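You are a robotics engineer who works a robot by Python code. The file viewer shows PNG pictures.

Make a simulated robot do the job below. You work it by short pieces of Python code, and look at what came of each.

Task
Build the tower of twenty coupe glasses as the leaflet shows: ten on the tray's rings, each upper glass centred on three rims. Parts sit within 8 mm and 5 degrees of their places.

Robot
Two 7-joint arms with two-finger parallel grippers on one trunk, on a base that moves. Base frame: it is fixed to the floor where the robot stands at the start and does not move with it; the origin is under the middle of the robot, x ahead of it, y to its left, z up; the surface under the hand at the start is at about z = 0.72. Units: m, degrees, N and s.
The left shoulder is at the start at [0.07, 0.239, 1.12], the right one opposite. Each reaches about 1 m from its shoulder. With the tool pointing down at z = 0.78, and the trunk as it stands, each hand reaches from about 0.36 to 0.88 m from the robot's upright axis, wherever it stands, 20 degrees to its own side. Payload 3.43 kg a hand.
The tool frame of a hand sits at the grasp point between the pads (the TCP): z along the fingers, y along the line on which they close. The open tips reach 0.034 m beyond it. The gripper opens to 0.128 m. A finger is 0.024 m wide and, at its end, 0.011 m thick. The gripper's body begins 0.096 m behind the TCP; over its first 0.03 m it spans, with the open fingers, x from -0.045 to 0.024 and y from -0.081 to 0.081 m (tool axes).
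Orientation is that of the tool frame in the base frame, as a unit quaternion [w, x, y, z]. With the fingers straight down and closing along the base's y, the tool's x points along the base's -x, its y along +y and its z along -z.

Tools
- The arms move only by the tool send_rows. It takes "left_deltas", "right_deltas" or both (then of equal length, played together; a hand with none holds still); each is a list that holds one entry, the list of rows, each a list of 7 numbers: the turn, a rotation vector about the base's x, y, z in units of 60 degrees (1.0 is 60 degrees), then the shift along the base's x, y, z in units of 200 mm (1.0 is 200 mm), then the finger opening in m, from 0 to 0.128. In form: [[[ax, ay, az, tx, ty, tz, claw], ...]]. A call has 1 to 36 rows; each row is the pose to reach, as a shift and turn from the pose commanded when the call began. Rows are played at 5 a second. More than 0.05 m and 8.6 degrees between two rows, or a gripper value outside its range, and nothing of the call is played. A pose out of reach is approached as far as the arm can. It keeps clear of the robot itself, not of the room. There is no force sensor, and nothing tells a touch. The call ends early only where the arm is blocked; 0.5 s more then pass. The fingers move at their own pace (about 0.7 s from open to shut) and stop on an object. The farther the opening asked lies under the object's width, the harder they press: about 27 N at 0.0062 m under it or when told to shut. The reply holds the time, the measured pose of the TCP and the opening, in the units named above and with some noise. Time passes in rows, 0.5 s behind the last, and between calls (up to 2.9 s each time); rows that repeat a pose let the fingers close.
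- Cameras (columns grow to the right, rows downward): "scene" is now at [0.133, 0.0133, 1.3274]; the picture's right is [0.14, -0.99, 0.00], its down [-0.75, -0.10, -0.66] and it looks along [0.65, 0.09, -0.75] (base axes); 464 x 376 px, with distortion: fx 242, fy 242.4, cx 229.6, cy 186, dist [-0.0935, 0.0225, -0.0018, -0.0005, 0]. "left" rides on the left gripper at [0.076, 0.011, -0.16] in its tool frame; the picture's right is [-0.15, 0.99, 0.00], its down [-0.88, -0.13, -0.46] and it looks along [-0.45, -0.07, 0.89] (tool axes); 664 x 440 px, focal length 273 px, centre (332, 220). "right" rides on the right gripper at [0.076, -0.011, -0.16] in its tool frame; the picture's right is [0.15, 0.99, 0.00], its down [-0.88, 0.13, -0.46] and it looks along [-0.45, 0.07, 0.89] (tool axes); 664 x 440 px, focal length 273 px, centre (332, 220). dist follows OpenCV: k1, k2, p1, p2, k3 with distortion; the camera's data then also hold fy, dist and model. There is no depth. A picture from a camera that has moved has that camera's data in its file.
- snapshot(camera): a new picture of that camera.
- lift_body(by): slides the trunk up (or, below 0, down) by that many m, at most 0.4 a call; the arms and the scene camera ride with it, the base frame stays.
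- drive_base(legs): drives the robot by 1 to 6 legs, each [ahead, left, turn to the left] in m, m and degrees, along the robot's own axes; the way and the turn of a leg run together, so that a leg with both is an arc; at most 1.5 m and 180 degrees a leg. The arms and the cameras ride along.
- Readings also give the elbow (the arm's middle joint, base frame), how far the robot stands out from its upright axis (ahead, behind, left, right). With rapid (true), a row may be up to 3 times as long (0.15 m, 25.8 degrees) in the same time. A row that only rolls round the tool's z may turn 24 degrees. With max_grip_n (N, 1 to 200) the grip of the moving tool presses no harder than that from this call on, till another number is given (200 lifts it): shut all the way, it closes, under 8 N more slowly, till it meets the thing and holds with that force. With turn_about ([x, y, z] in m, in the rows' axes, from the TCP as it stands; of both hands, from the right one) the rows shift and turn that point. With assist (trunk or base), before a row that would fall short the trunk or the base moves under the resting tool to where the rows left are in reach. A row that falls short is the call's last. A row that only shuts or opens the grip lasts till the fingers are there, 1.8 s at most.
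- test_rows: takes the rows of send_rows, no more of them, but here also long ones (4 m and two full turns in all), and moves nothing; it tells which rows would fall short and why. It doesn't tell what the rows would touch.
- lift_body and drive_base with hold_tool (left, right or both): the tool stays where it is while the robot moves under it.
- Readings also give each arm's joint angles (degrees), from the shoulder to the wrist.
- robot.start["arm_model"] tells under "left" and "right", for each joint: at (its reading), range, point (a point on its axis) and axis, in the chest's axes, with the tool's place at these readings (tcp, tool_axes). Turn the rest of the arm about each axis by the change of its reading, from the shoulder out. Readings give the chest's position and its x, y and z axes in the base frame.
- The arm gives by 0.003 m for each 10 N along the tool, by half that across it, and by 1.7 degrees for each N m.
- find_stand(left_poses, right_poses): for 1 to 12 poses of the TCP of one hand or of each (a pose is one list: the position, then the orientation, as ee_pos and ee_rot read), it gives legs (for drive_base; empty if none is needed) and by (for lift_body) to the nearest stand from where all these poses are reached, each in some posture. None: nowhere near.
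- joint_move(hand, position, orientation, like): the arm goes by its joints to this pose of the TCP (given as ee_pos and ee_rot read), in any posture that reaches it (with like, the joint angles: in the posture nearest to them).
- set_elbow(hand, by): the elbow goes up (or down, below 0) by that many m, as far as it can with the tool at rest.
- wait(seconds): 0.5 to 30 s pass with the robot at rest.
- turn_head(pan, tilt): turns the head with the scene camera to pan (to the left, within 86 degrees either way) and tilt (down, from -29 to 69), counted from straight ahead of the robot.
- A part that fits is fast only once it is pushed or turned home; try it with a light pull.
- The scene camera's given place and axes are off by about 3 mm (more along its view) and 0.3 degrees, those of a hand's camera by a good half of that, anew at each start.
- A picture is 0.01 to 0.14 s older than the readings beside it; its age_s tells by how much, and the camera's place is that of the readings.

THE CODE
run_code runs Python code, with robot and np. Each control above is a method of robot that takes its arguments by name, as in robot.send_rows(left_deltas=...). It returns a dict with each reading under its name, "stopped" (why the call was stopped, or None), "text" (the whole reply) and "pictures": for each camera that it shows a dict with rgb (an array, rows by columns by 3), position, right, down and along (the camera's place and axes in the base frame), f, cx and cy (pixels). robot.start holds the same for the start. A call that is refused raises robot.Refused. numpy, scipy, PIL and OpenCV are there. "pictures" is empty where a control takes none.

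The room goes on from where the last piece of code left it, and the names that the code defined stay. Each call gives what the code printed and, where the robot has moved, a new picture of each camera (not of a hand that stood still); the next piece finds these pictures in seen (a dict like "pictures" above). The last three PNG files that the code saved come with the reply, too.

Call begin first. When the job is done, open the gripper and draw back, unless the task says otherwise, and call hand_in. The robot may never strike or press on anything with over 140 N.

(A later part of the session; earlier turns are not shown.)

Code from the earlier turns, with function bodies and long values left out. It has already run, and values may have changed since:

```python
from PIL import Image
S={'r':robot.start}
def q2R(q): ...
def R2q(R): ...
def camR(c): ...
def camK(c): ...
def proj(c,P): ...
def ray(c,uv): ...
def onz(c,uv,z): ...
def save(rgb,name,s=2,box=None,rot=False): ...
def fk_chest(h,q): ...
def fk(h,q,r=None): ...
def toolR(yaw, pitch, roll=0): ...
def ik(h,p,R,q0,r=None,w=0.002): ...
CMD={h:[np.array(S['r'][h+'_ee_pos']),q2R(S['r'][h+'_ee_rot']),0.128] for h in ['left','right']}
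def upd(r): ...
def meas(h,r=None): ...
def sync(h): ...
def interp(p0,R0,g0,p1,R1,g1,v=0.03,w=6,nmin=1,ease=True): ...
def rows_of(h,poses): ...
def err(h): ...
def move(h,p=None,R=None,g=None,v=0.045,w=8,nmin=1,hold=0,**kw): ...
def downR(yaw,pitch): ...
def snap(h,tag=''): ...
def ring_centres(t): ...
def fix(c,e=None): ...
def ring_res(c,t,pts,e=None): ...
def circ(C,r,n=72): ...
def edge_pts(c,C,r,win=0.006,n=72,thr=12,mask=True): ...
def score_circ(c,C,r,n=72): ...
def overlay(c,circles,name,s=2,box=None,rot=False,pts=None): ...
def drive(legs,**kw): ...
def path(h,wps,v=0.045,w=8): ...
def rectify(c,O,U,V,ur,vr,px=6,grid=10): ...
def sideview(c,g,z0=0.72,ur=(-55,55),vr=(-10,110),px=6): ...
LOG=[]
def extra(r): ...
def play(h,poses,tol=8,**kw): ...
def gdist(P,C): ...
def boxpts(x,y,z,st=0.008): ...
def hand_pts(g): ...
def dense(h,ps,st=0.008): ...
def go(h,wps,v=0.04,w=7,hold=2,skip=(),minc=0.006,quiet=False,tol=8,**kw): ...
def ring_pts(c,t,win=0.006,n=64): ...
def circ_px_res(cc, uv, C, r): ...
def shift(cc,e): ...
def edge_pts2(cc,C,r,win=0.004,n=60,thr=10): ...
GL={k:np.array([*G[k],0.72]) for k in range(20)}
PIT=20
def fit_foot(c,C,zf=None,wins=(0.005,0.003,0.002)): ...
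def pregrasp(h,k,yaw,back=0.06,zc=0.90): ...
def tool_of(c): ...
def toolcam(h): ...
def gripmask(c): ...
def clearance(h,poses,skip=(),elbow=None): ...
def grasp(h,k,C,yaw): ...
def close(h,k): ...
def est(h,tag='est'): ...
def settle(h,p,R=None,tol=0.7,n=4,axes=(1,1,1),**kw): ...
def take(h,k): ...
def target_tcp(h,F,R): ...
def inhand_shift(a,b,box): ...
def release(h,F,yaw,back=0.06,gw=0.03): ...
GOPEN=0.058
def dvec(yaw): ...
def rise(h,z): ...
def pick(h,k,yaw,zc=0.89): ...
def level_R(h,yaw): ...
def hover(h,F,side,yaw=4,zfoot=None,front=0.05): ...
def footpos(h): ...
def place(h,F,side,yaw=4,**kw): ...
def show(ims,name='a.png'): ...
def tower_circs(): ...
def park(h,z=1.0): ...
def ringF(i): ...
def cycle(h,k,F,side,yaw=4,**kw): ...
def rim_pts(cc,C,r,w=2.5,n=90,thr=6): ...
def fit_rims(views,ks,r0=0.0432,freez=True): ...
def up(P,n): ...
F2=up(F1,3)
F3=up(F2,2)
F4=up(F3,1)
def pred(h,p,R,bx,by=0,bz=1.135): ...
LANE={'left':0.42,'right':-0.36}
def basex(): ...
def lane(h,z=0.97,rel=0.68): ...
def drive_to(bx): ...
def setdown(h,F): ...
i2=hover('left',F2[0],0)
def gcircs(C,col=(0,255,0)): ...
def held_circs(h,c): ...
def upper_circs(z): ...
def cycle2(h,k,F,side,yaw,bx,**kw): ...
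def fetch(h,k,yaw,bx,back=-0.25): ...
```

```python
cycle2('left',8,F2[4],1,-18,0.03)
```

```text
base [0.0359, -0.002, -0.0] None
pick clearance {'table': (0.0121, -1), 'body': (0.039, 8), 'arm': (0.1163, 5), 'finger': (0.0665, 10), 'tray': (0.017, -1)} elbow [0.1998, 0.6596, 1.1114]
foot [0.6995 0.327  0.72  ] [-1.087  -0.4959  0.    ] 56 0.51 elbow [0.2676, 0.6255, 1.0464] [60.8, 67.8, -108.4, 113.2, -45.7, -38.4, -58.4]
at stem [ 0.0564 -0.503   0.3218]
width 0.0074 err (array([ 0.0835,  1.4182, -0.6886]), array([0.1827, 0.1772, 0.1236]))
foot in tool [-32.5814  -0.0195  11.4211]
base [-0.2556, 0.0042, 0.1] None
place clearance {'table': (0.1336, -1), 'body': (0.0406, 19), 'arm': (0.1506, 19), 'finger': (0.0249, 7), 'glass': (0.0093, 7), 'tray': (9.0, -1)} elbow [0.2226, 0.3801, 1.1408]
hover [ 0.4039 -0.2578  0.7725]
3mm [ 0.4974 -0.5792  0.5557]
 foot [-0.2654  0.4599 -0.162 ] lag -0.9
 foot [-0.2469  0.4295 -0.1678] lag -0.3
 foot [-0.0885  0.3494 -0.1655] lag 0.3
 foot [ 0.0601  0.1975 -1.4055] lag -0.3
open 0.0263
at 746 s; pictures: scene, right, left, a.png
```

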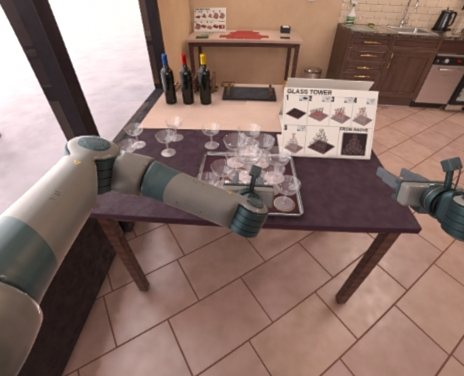

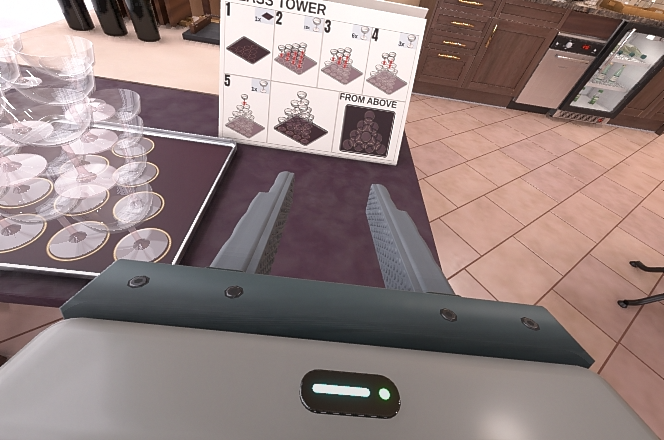

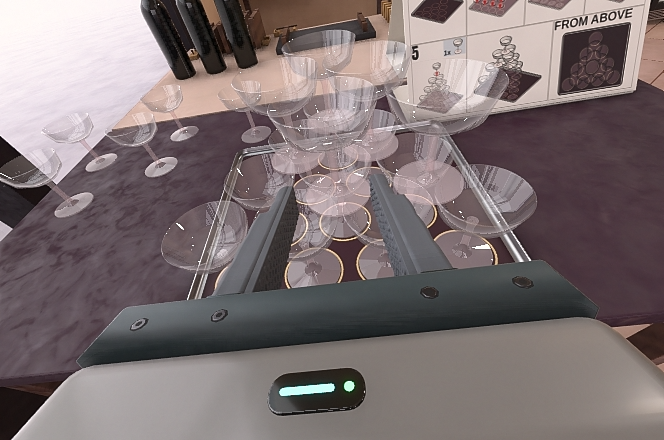

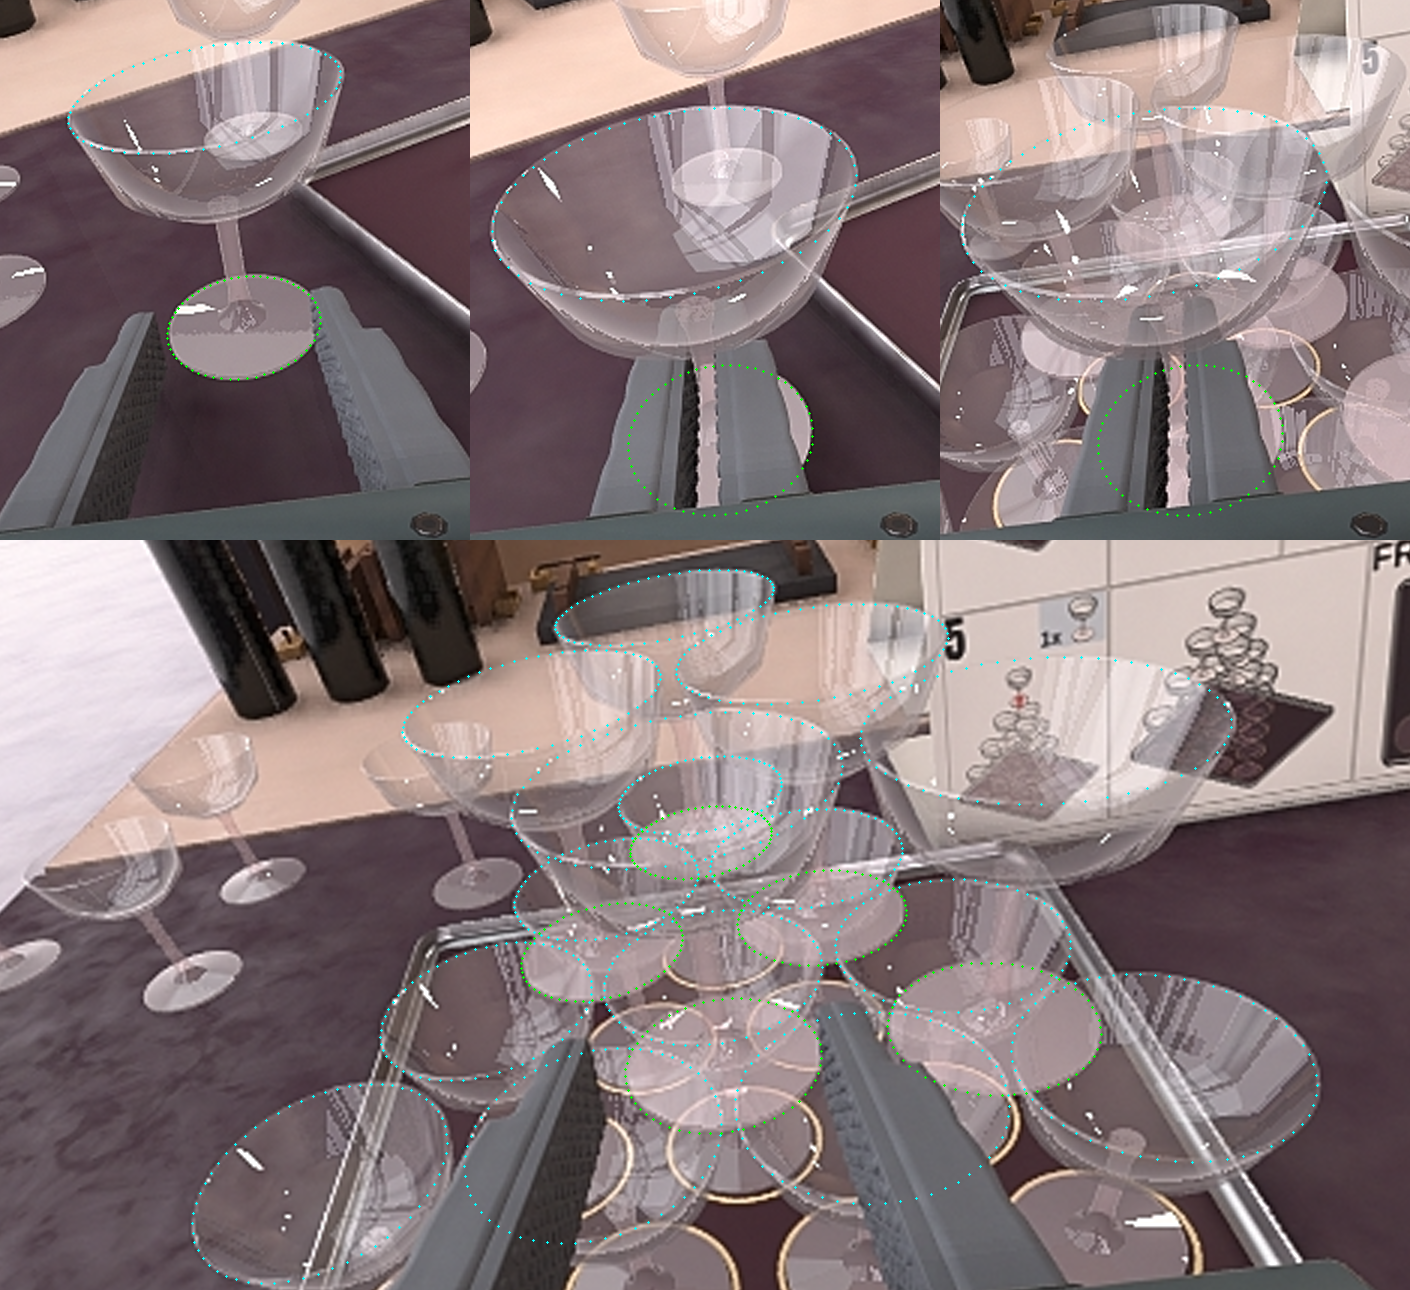

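```python
def setdown(h,F):
    F=np.array(F,float); R=CMD[h][1]
    move(h,CMD[h][0]+(F+[0,0,0.0035]-footpos(h)),v=0.003,hold=2)
    print('3mm',settle(h,target_tcp(h,F+[0,0,0.0035],R),tol=0.65,n=4))
    f=footpos(h); zc0=CMD[h][0][2]-f[2]
    move(h,CMD[h][0]-[0,0,f[2]-F[2]-0.0007],v=0.0015,hold=2)
    for i in range(4):
        f=footpos(h); press=zc0-(CMD[h][0][2]-f[2]); print(' foot',(f-F)*1000,'lag',round(press*1000,1))
        if (f[2]-F[2]<0.0 and i>0) or f[2]-F[2]<-0.0004 or press>0.0012 or i==3: break
        move(h,CMD[h][0]-[0,0,0.0006],hold=2)
    return f
cycle2('left',6,F2[3],1,12,0.0)
```

```text
base [-0.0021, -0.0017, -0.0] None
pick clearance {'table': (0.0121, -1), 'body': (0.039, 6), 'arm': (0.1279, 6), 'finger': (0.0863, 9), 'tray': (0.2059, -1)} elbow [0.1273, 0.6617, 1.1281]
foot [0.6948 0.5804 0.72  ] [-0.5776 -0.2556  0.    ] 57 0.24 elbow [0.2084, 0.6362, 1.077] [69.3, 72.2, -116.8, 99.6, -33.0, -46.8, -47.9]
at stem [ 0.7644  0.4306 -0.7253]
width 0.0075 err (array([ 1.6695,  0.9937, -0.4   ]), array([-0.1369,  0.2092, -0.0306]))
foot in tool [-32.9338   0.3979  10.1588]
base [-0.2523, 0.0012, -0.3] None
place clearance {'table': (0.1335, -1), 'body': (0.0395, 8), 'arm': (0.1496, 8), 'finger': (0.0263, 0), 'glass': (0.009, 8), 'tray': (9.0, -1)} elbow [0.1779, 0.462, 1.1454]
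hover [ 0.8967 -0.5507  1.5555]
3mm [-0.6256 -0.0905 -0.3835]
 foot [ 0.0272 -0.0502  0.4746] lag -0.2
 foot [-0.8875  0.0043 -1.2428] lag -1.3
open 0.0267
at 792 s; pictures: scene, right, left, a.png
```

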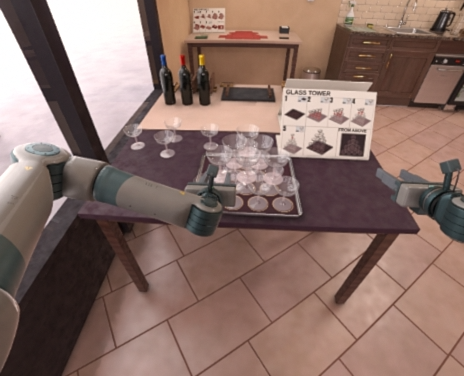

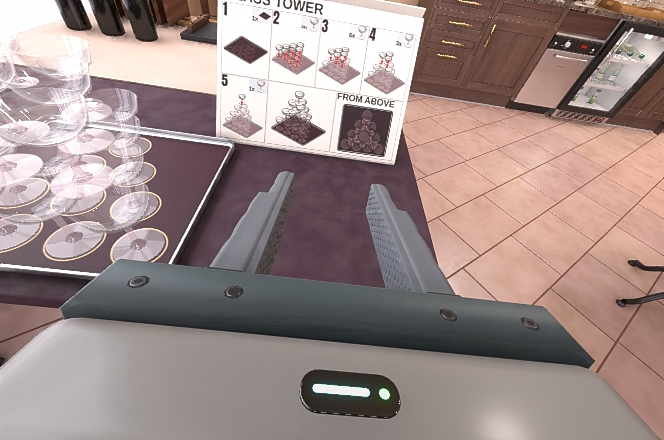

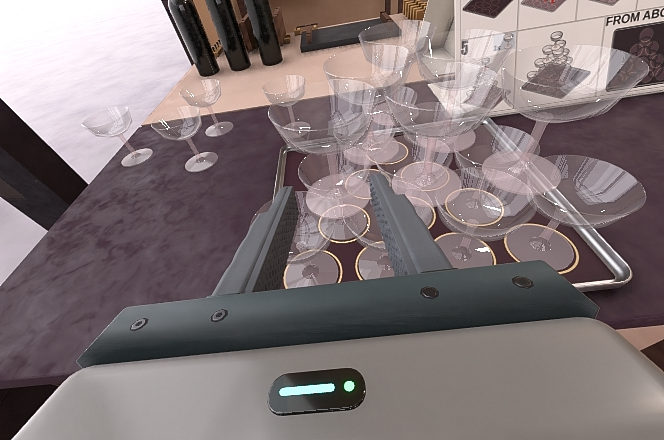

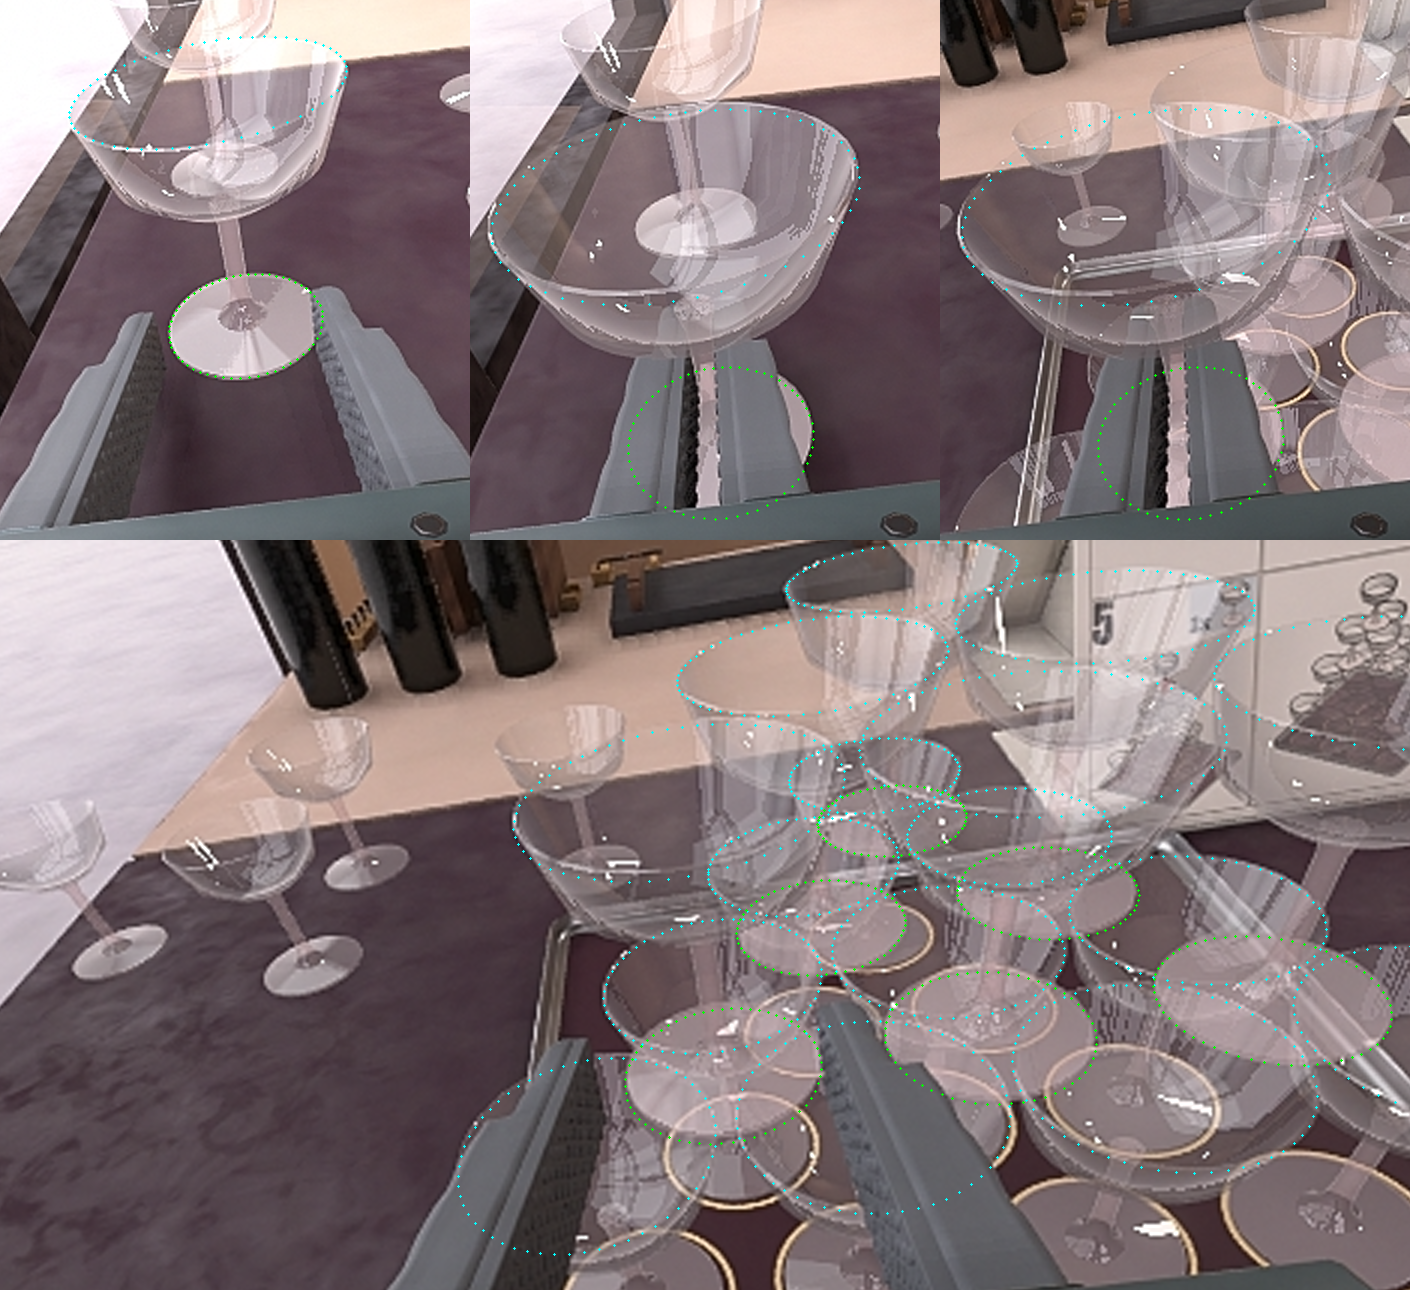

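```python
rise('left',1.02)
TV2=[]
for p,yaw,pitch in [([0.49,0.08,1.05],0,55),([0.52,0.16,1.03],-20,45),([0.47,0.05,0.98],4,25)]:
    go('left',[(p,toolR(yaw,pitch),0.128)],hold=4,quiet=True,minc=0.02); TV2.append(est('left','top')[2])
L2=[3,7,18,6,8,19]
X2,z,r,ns,m=fit_rims(TV2,L2); print(z,r,ns,m); print((X2-F2[:,:2])*1000)
overlay(TV2[0],[([*x,z],r,(0,255,255)) for x in X2]+[gcircs(GL[k])[0] for k in L2],'a.png',3,box=(110,0,560,290))
```

```text
0.9249440430706056 0.04311554132040067 [214, 223, 215, 183, 189, 197] 0.22651621222321644
[[-0.9585  1.7883]
 [-0.3824  0.5632]
 [ 2.414   1.4174]
 [ 1.4271  0.7471]
 [ 1.5156  1.2704]
 [ 0.2073 -0.0772]]
at 800 s; pictures: scene, left, a.png
```

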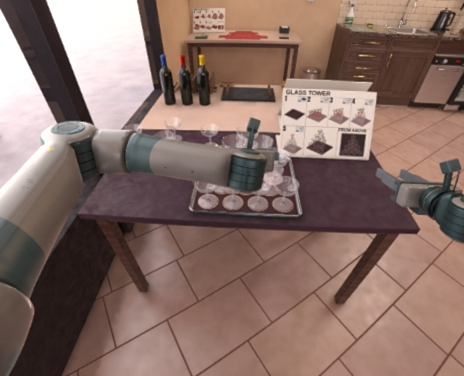

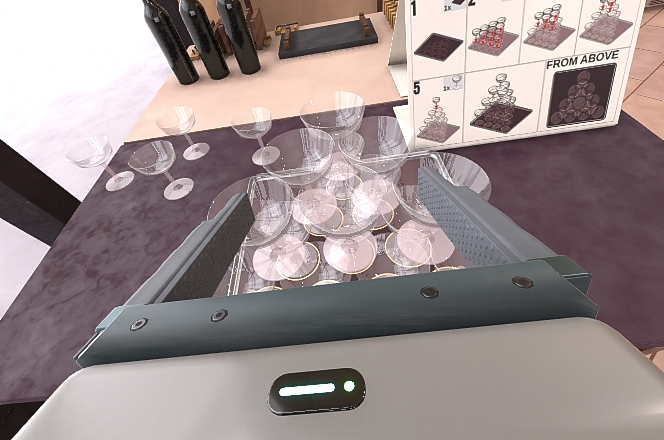

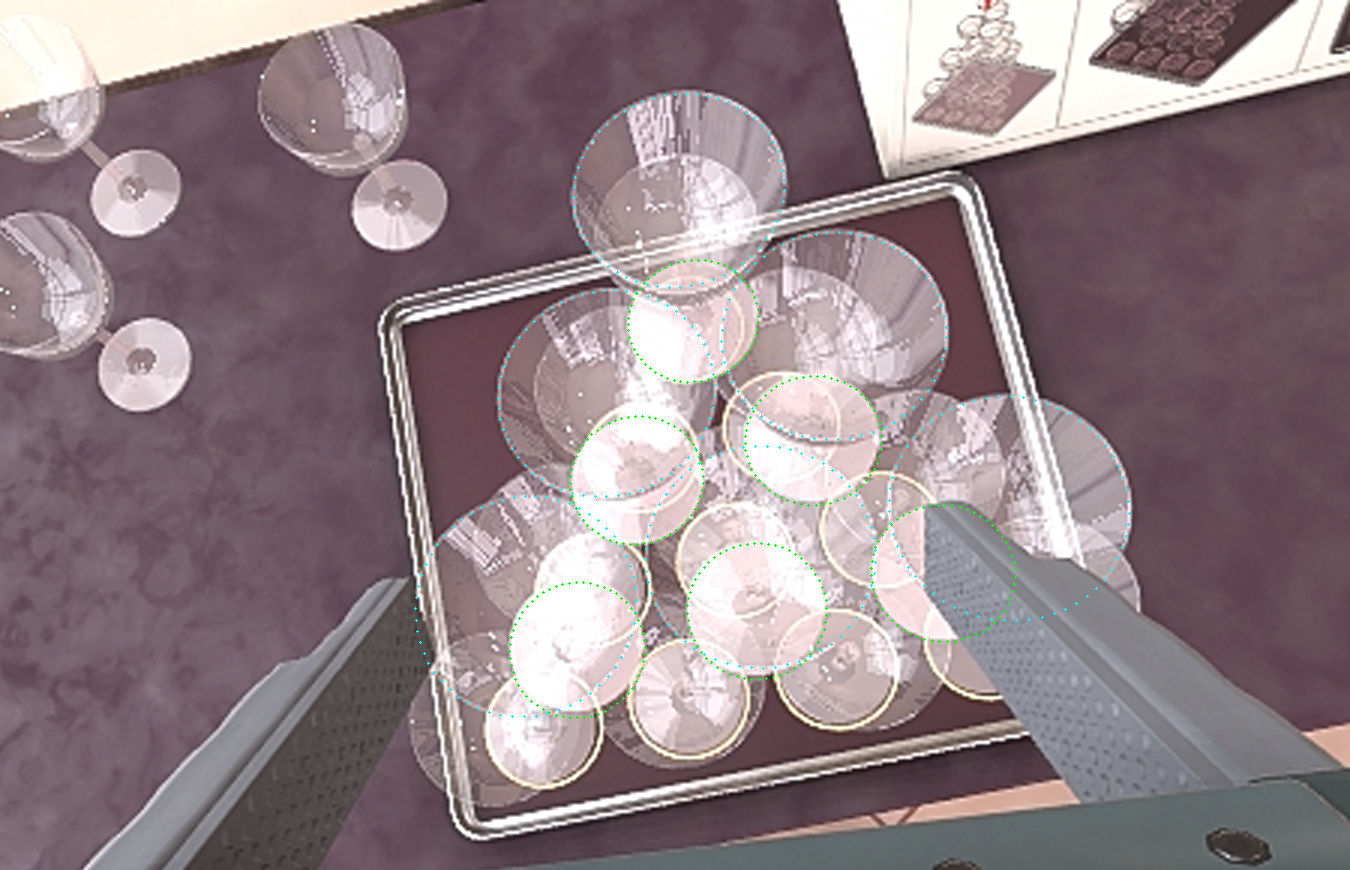

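```python
for k,x,F in zip(L2,X2,F2): GL[k]=np.r_[x-[0.0003,0.0006],F[2]]
LANE['right']=-0.40
go('right',[([basex()+0.60,-0.40,1.06],toolR(4,35))],quiet=True)
go('left',[([0.45,0.10,1.02],toolR(4,PIT),GOPEN)],quiet=True)
cycle2('left',10,F3[0],0,4,0.07)
```

```text
base [0.071, -0.0002, 0.4] None
pick clearance {'table': (0.0121, -1), 'body': (0.039, 10), 'arm': (0.1279, 10), 'finger': (0.0734, 11), 'tray': (0.0903, -1)} elbow [0.2677, 0.6498, 1.1057]
foot [0.793  0.4419 0.72  ] [ 0.3585 -0.0903  0.    ] 47 0.29 elbow [0.314, 0.6144, 1.041] [58.8, 64.6, -102.4, 105.2, -29.4, -49.7, -61.6]
at stem [-0.3102 -0.3579 -0.3826]
width 0.0076 err (array([-0.1098, -0.1216,  0.7332]), array([-0.0175, -0.0504, -0.378 ]))
foot in tool [-32.4336  -0.6228  12.0276]
base [-0.2509, 0.0082, -0.4] None
place clearance {'table': (0.2339, -1), 'body': (0.0401, 6), 'arm': (0.1008, 8), 'finger': (0.0267, 3), 'glass': (0.015, 18), 'tray': (9.0, -1)} elbow [0.2359, 0.3461, 1.2019]
hover [-0.3859  0.9199 -0.0401]
3mm [-0.3485 -0.2709 -0.1578]
 foot [-0.8327 -0.7761  1.5534] lag 0.9
 foot [-0.8895 -0.866   1.5501] lag 1.5
open 0.0255
at 850 s; pictures: scene, right, left, a.png
```

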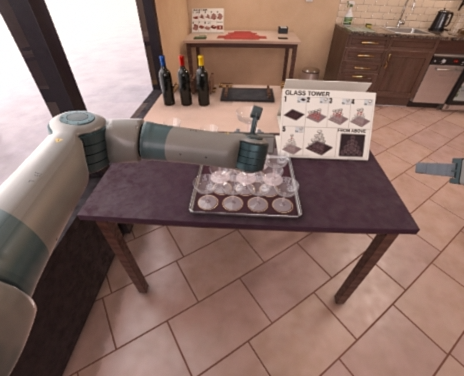

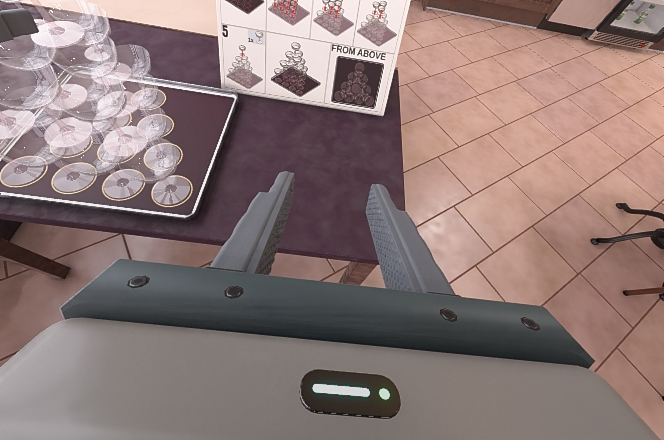

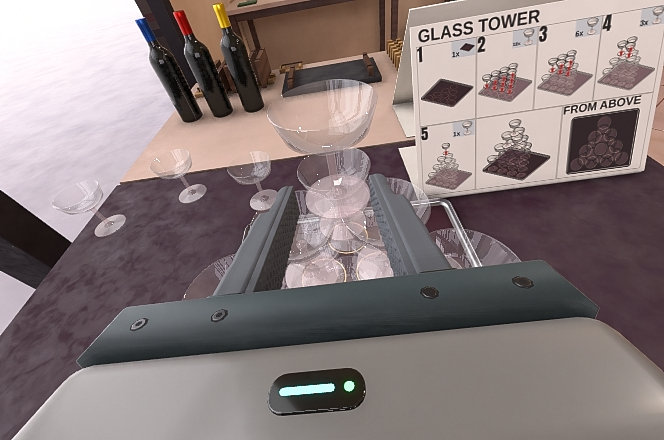

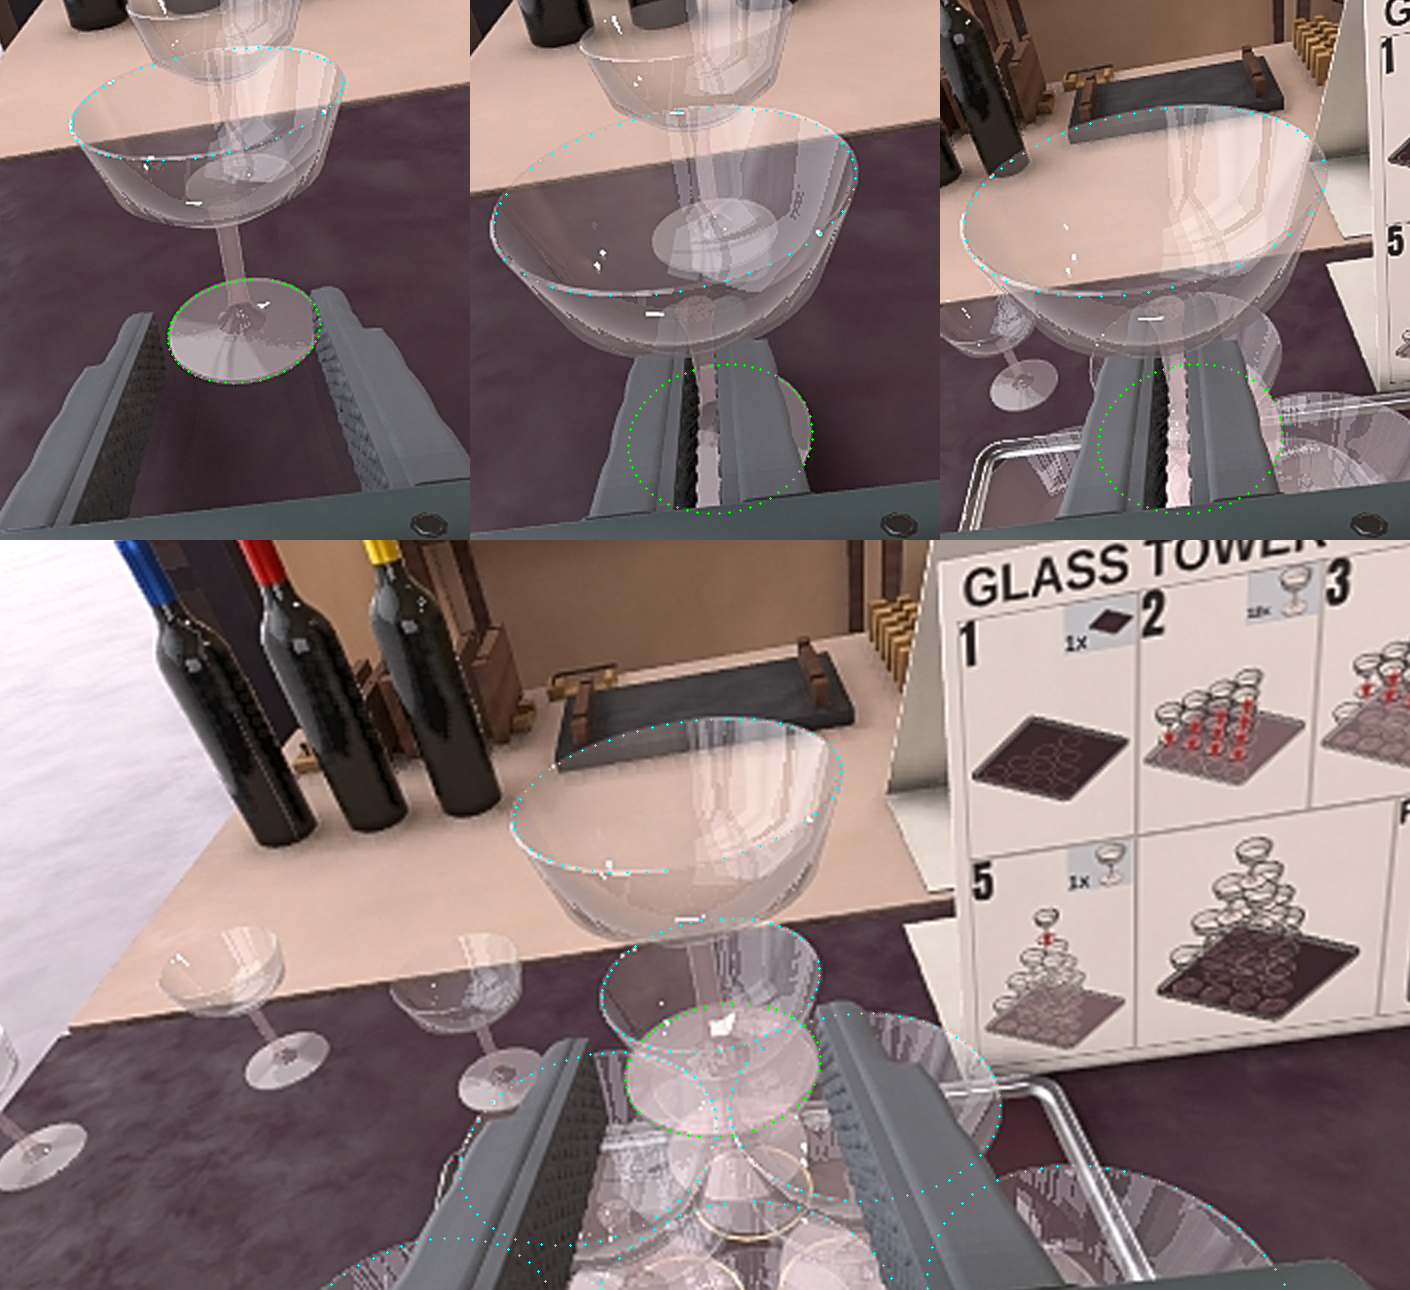

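```python
HG=0.037
cycle2('left',12,F3[2],-0.5,-18,0.14)
HG=0.035
```

```text
base [0.1425, -0.0038, -0.3] None
pick clearance {'table': (0.0141, -1), 'body': (0.0385, 12), 'arm': (0.0879, 5), 'finger': (0.1133, 0), 'tray': (0.0067, -1)} elbow [0.4101, 0.6091, 1.0926]
Traceback (most recent call last):
  File "code48", line 3, in cycle2
    ims=fetch(h,k,yaw,bx); i2,c=place(h,F,side,**kw)
  File "code50", line 6, in fetch
    ims=pick(h,k,yaw); rise(h,0.93); lane(h); drive_to(back); return ims
  File "code33", line 8, in pick
    c,C,n,m=pregrasp(h,k,yaw,zc=zc)
            ~~~~~~~~^^^^^^^^^^^^^^^
  File "code26", line 33, in pregrasp
    if min(v for v,_ in cl.values())<0.008: raise RuntimeError('tight')
                                            ^^^^^^^^^^^^^^^^^^^^^^^^^^^
RuntimeError: tight
at 861 s; pictures: scene, right, left
```

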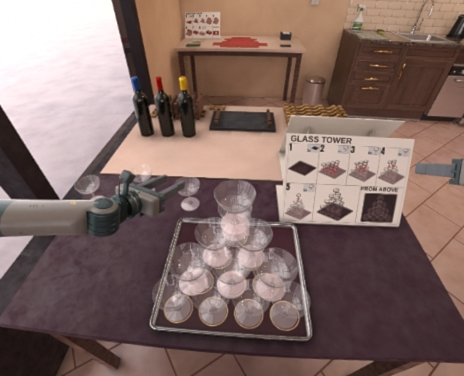

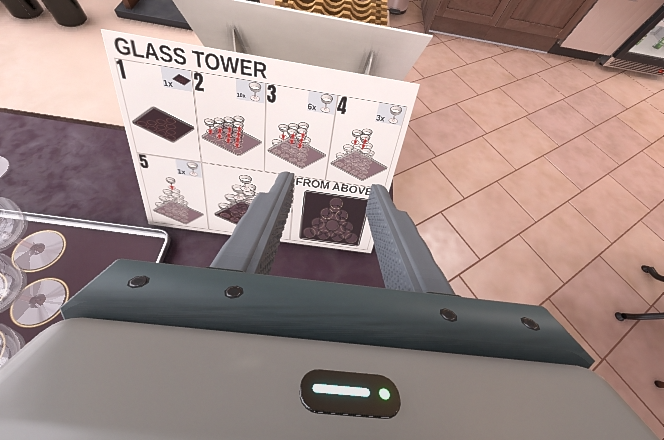

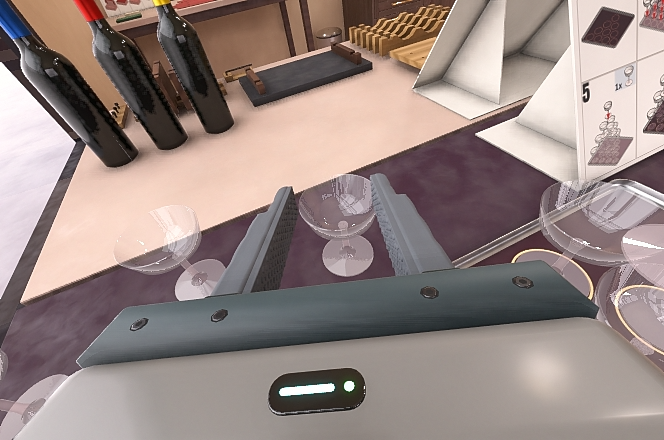

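```python
UPP=0.0
def pregrasp(h,k,yaw,back=0.06,zc=0.90):
    R=toolR(yaw,PIT); d=dvec(yaw)
    pg=GL[k]+[0,0,HG]; p=pg-d*back+[0,0,UPP]
    hv=p-d*0.03; hv[2]=zc
    go(h,[(hv,R,GOPEN)],quiet=True,minc=0.015)
    low=[(p-d*0.03+[0,0,0.015+UPP],R,GOPEN),(p,R,GOPEN)]
    el=np.array(S['r'][h+'_elbow'])-[0,0,0.08]
    cl=clearance(h,dense(h,path(h,low+[(pg,R,0.026)])),skip=(k,),elbow=el); print('pick clearance',cl,'elbow',S['r'][h+'_elbow'])
    if min(v for v,_ in cl.values())<0.008: raise RuntimeError('tight')
    go(h,low,v=0.025,hold=3,quiet=True,minc=0.004)
    c=snap(h,'pre'); C,n,m=fit_foot(c,GL[k]); print('foot',C,(C-GL[k])*1000,n,round(m,2),'elbow',S['r'][h+'_elbow'],S['r'][h+'_joint angles'])
    return c,C,n,m
HG=0.037; UPP=0.006; h='left'
ims=pick(h,12,-18); HG=0.035; UPP=0.0
rise(h,0.93); lane(h); drive_to(-0.25)
def finish(h,ims,F,side):
    i2,c=place(h,F,side)
    top=np.hstack([ims[0],ims[1],i2[0]]); bot=overlay(c,upper_circs(F[2]),None,3,box=(97,20,567,270))
    Image.fromarray(np.vstack([top,bot])).save('a.png')
finish(h,ims,F3[2],-0.5)
```

```text
pick clearance {'table': (0.0141, -1), 'body': (0.0385, 12), 'arm': (0.0905, 5), 'finger': (0.1132, 0), 'tray': (0.0085, -1)} elbow [0.4101, 0.6091, 1.0926]
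foot [0.8788 0.2502 0.72  ] [-1.4809  0.4302  0.    ] 61 0.18 elbow [0.4388, 0.5745, 1.0164] [59.8, 55.5, -100.7, 105.6, -32.2, -38.4, -69.2]
at stem [-0.3865  0.0303 -0.1514]
width 0.0077 err (array([ 2.1423,  0.5928, -0.6343]), array([-0.0175,  0.1137,  0.004 ]))
foot in tool [-34.7728  -0.1063  12.822 ]
base [-0.2505, 0.0026, -0.1] None
place clearance {'table': (0.2363, -1), 'body': (0.0573, 19), 'arm': (0.1575, 19), 'finger': (0.0291, 18), 'glass': (0.0093, 10), 'tray': (9.0, -1)} elbow [0.2405, 0.3091, 1.2076]
hover [0.1436 0.3904 0.6995]
3mm [ 0.6402 -1.3889 -0.4772]
 foot [-0.087  -0.2125  1.3037] lag 0.6
 foot [0.6153 0.4383 0.7984] lag 0.7
 foot [0.6053 0.3307 0.6916] lag 1.2
 foot [0.6937 0.317  0.4187] lag 1.5
open 0.0262
at 901 s; pictures: scene, right, left, a.png
```

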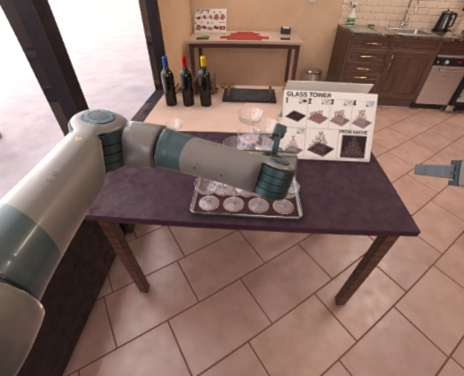

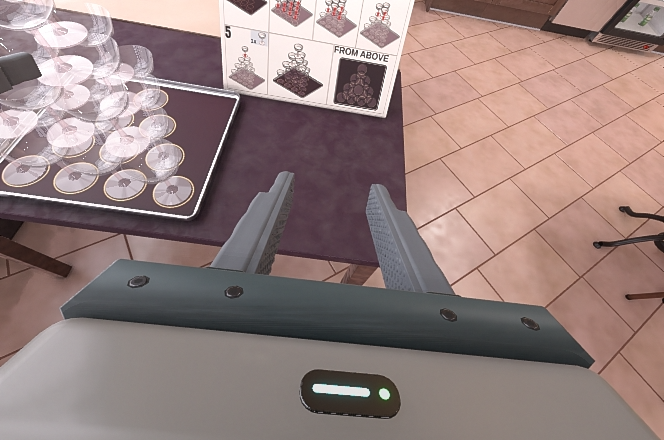

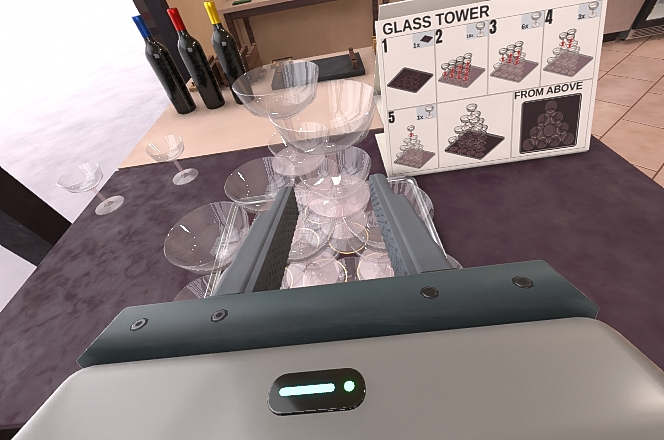

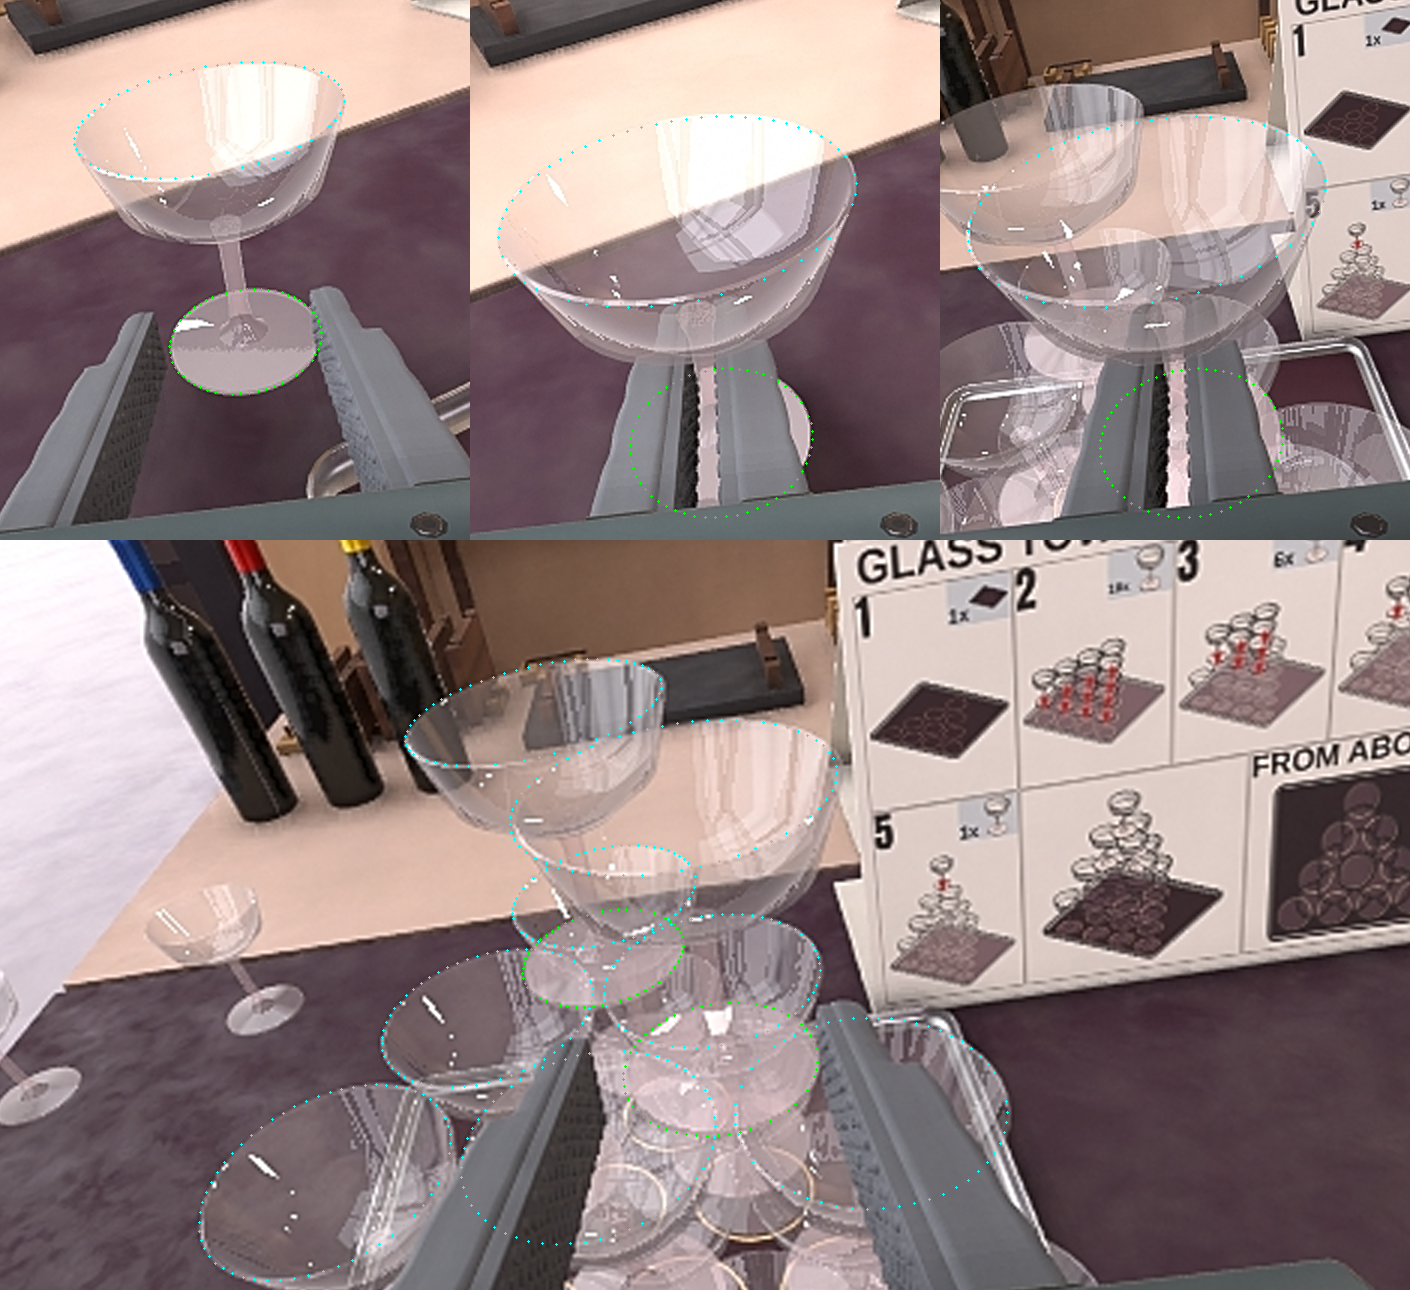

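```python
cycle2('left',9,F3[1],1,14,0.13)
print(max(r['stands out'][2]+r['robot x, y, heading'][1] for r in LOG[-40:]))
```

```text
base [0.1235, 0.0015, 0.5] None
pick clearance {'table': (0.0121, -1), 'body': (0.039, 9), 'arm': (0.1279, 9), 'finger': (0.128, 11), 'tray': (0.2232, -1)} elbow [0.264, 0.6613, 1.1346]
foot [0.8397 0.6147 0.72  ] [ 0.2477 -1.041   0.    ] 56 0.2 elbow [0.3374, 0.6339, 1.0743] [63.9, 70.8, -109.9, 93.0, -33.7, -42.9, -46.8]
at stem [ 0.779  -0.0458  0.336 ]
width 0.0077 err (array([ 0.3742, -0.7504,  2.0628]), array([-0.0982,  0.0134, -0.04  ]))
foot in tool [-34.1593   0.7382  10.7829]
base [-0.2443, 0.0009, 0.5] None
place clearance {'table': (0.235, -1), 'body': (0.041, 12), 'arm': (0.1509, 12), 'finger': (0.0278, 7), 'glass': (0.0089, 12), 'tray': (9.0, -1)} elbow [0.207, 0.4267, 1.217]
hover [ 0.5981 -0.0734  0.003 ]
3mm [-0.0586  0.4972 -0.2879]
 foot [-0.4872  0.5411  2.1554] lag 1.5
open 0.0258
0.7354999999999999
at 949 s; pictures: scene, right, left, a.png
```

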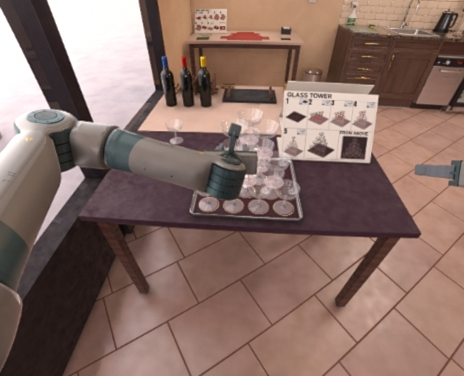

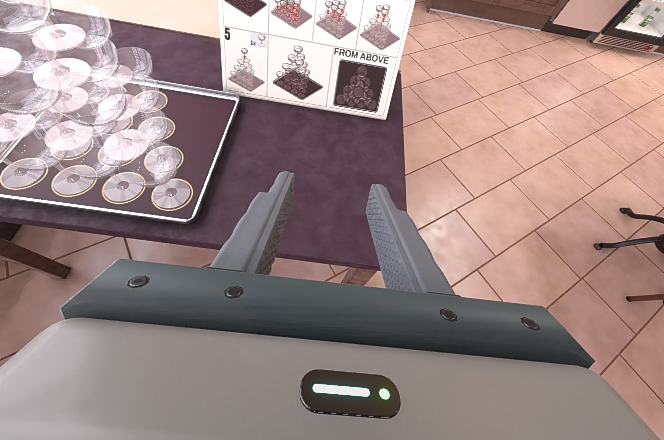

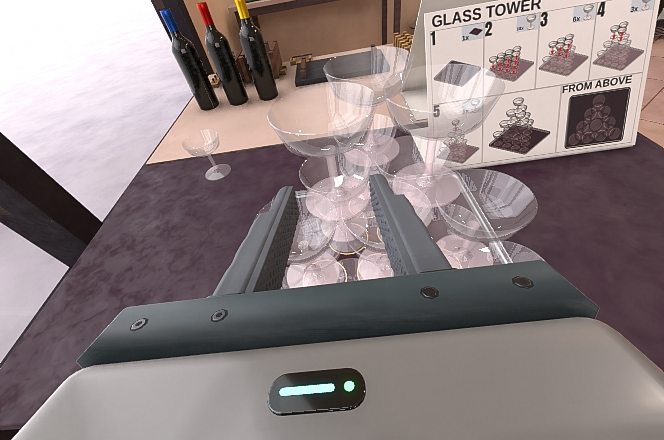

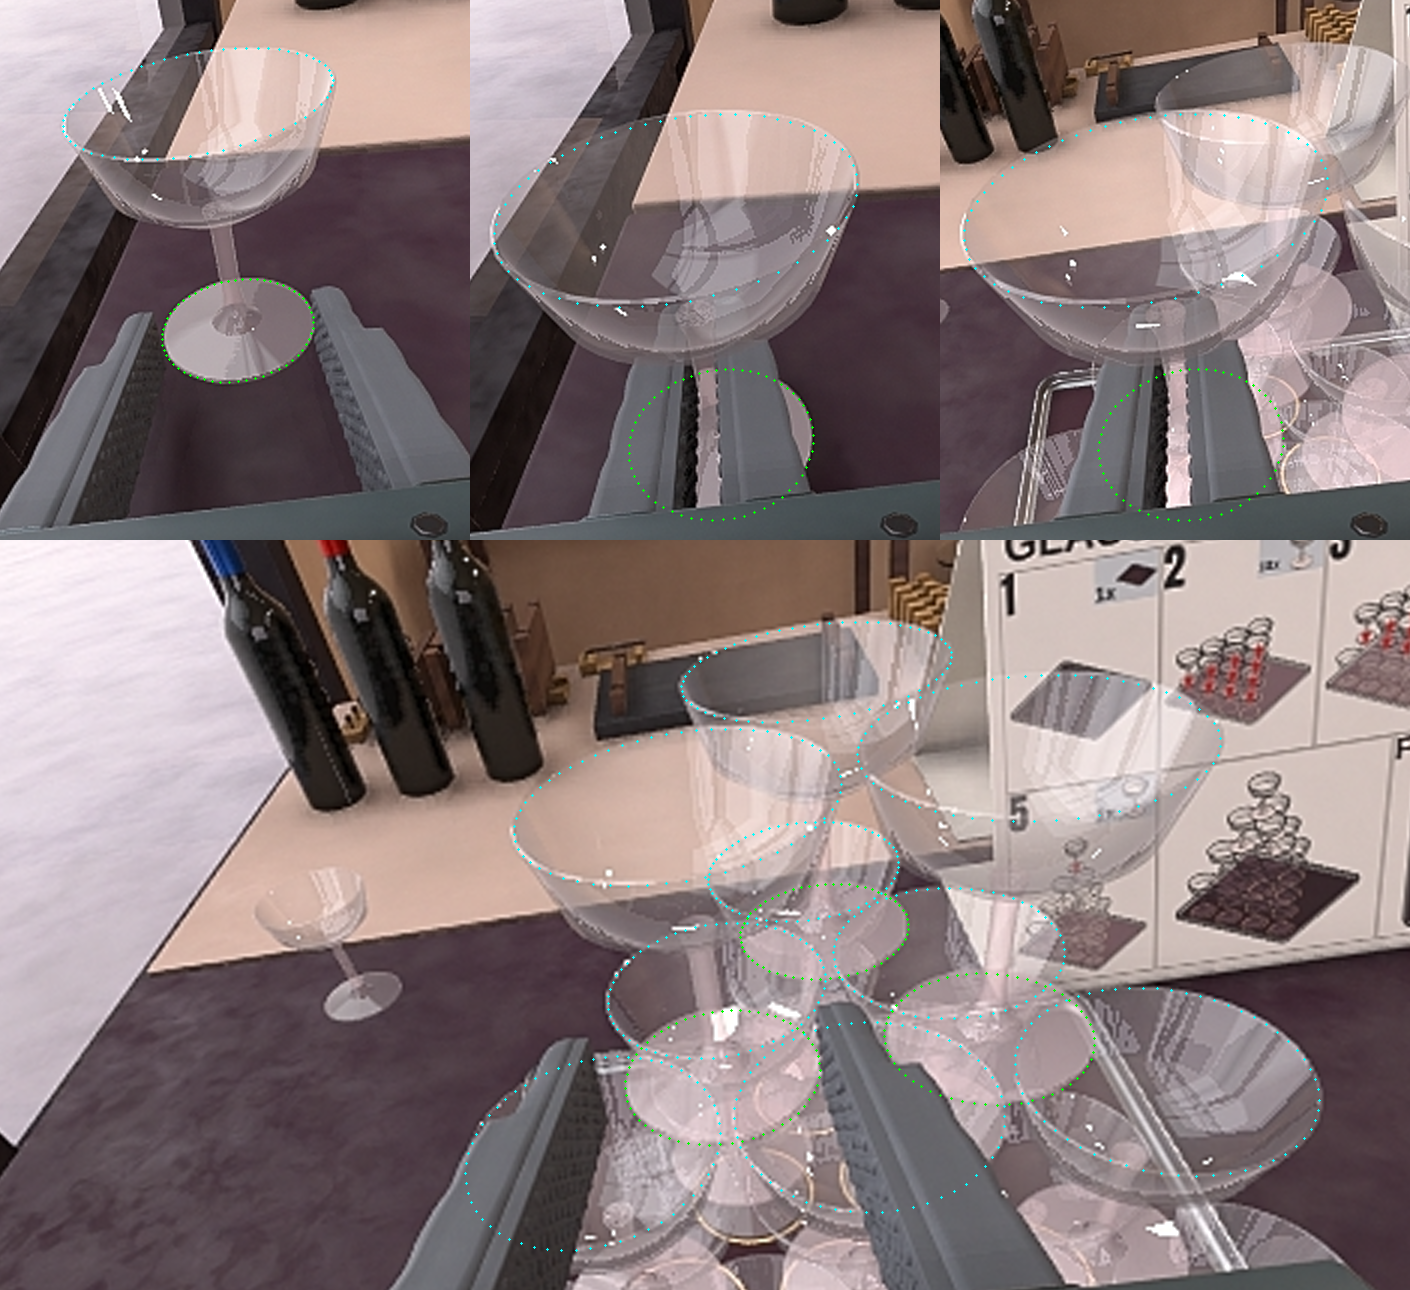

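```python
rise('left',1.11)
TV3=[]
for p,yaw,pitch in [([0.52,0.08,1.13],0,50),([0.53,0.15,1.11],-20,40),([0.49,0.05,1.07],4,25)]:
    go('left',[(p,toolR(yaw,pitch),0.128)],hold=4,quiet=True,minc=0.02); TV3.append(est('left','top')[2])
L3=[10,9,12]
X3,z,r,ns,m=fit_rims(TV3,L3); print(z,r,ns,m); print((X3-F3[:,:2])*1000)
overlay(TV3[0],[([*x,z],r,(0,255,255)) for x in X3]+[gcircs(GL[k])[0] for k in L3],'b.png',3,box=(110,0,560,290))
assert abs(X3-F3[:,:2]).max()<0.004 and abs(z-1.025)<0.002
for k,x,F in zip(L3,X3,F3): GL[k]=np.r_[x-[0.0003,0.0006],F[2]]
go('left',[([0.45,0.12,1.08],toolR(4,PIT),GOPEN)],quiet=True,minc=0.02)
ims=fetch('left',11,4,0.15)
i2=hover('left',F4[0],0,zfoot=F4[0][2]+0.05)
show([ims[0],ims[1],i2[0]])
```

```text
Traceback (most recent call last):
  File "code58", line 5, in <module>
    go('left',[(p,toolR(yaw,pitch),0.128)],hold=4,quiet=True,minc=0.02); TV3.append(est('left','top')[2])
    ~~^^^^^^^^^^^^^^^^^^^^^^^^^^^^^^^^^^^^^^^^^^^^^^^^^^^^^^^^^^^^^^^^^
  File "code22", line 43, in go
    if min(d for d,_ in cl.values())<minc: raise RuntimeError('clearance '+str(cl))
                                           ^^^^^^^^^^^^^^^^^^^^^^^^^^^^^^^^^^^^^^^^
RuntimeError: clearance {'table': (0.3248, -1), 'body': (0.1349, 9), 'arm': (0.2286, 9), 'finger': (0.0189, 12), 'tray': (9.0, -1)}
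at 955 s; pictures: scene, left
```

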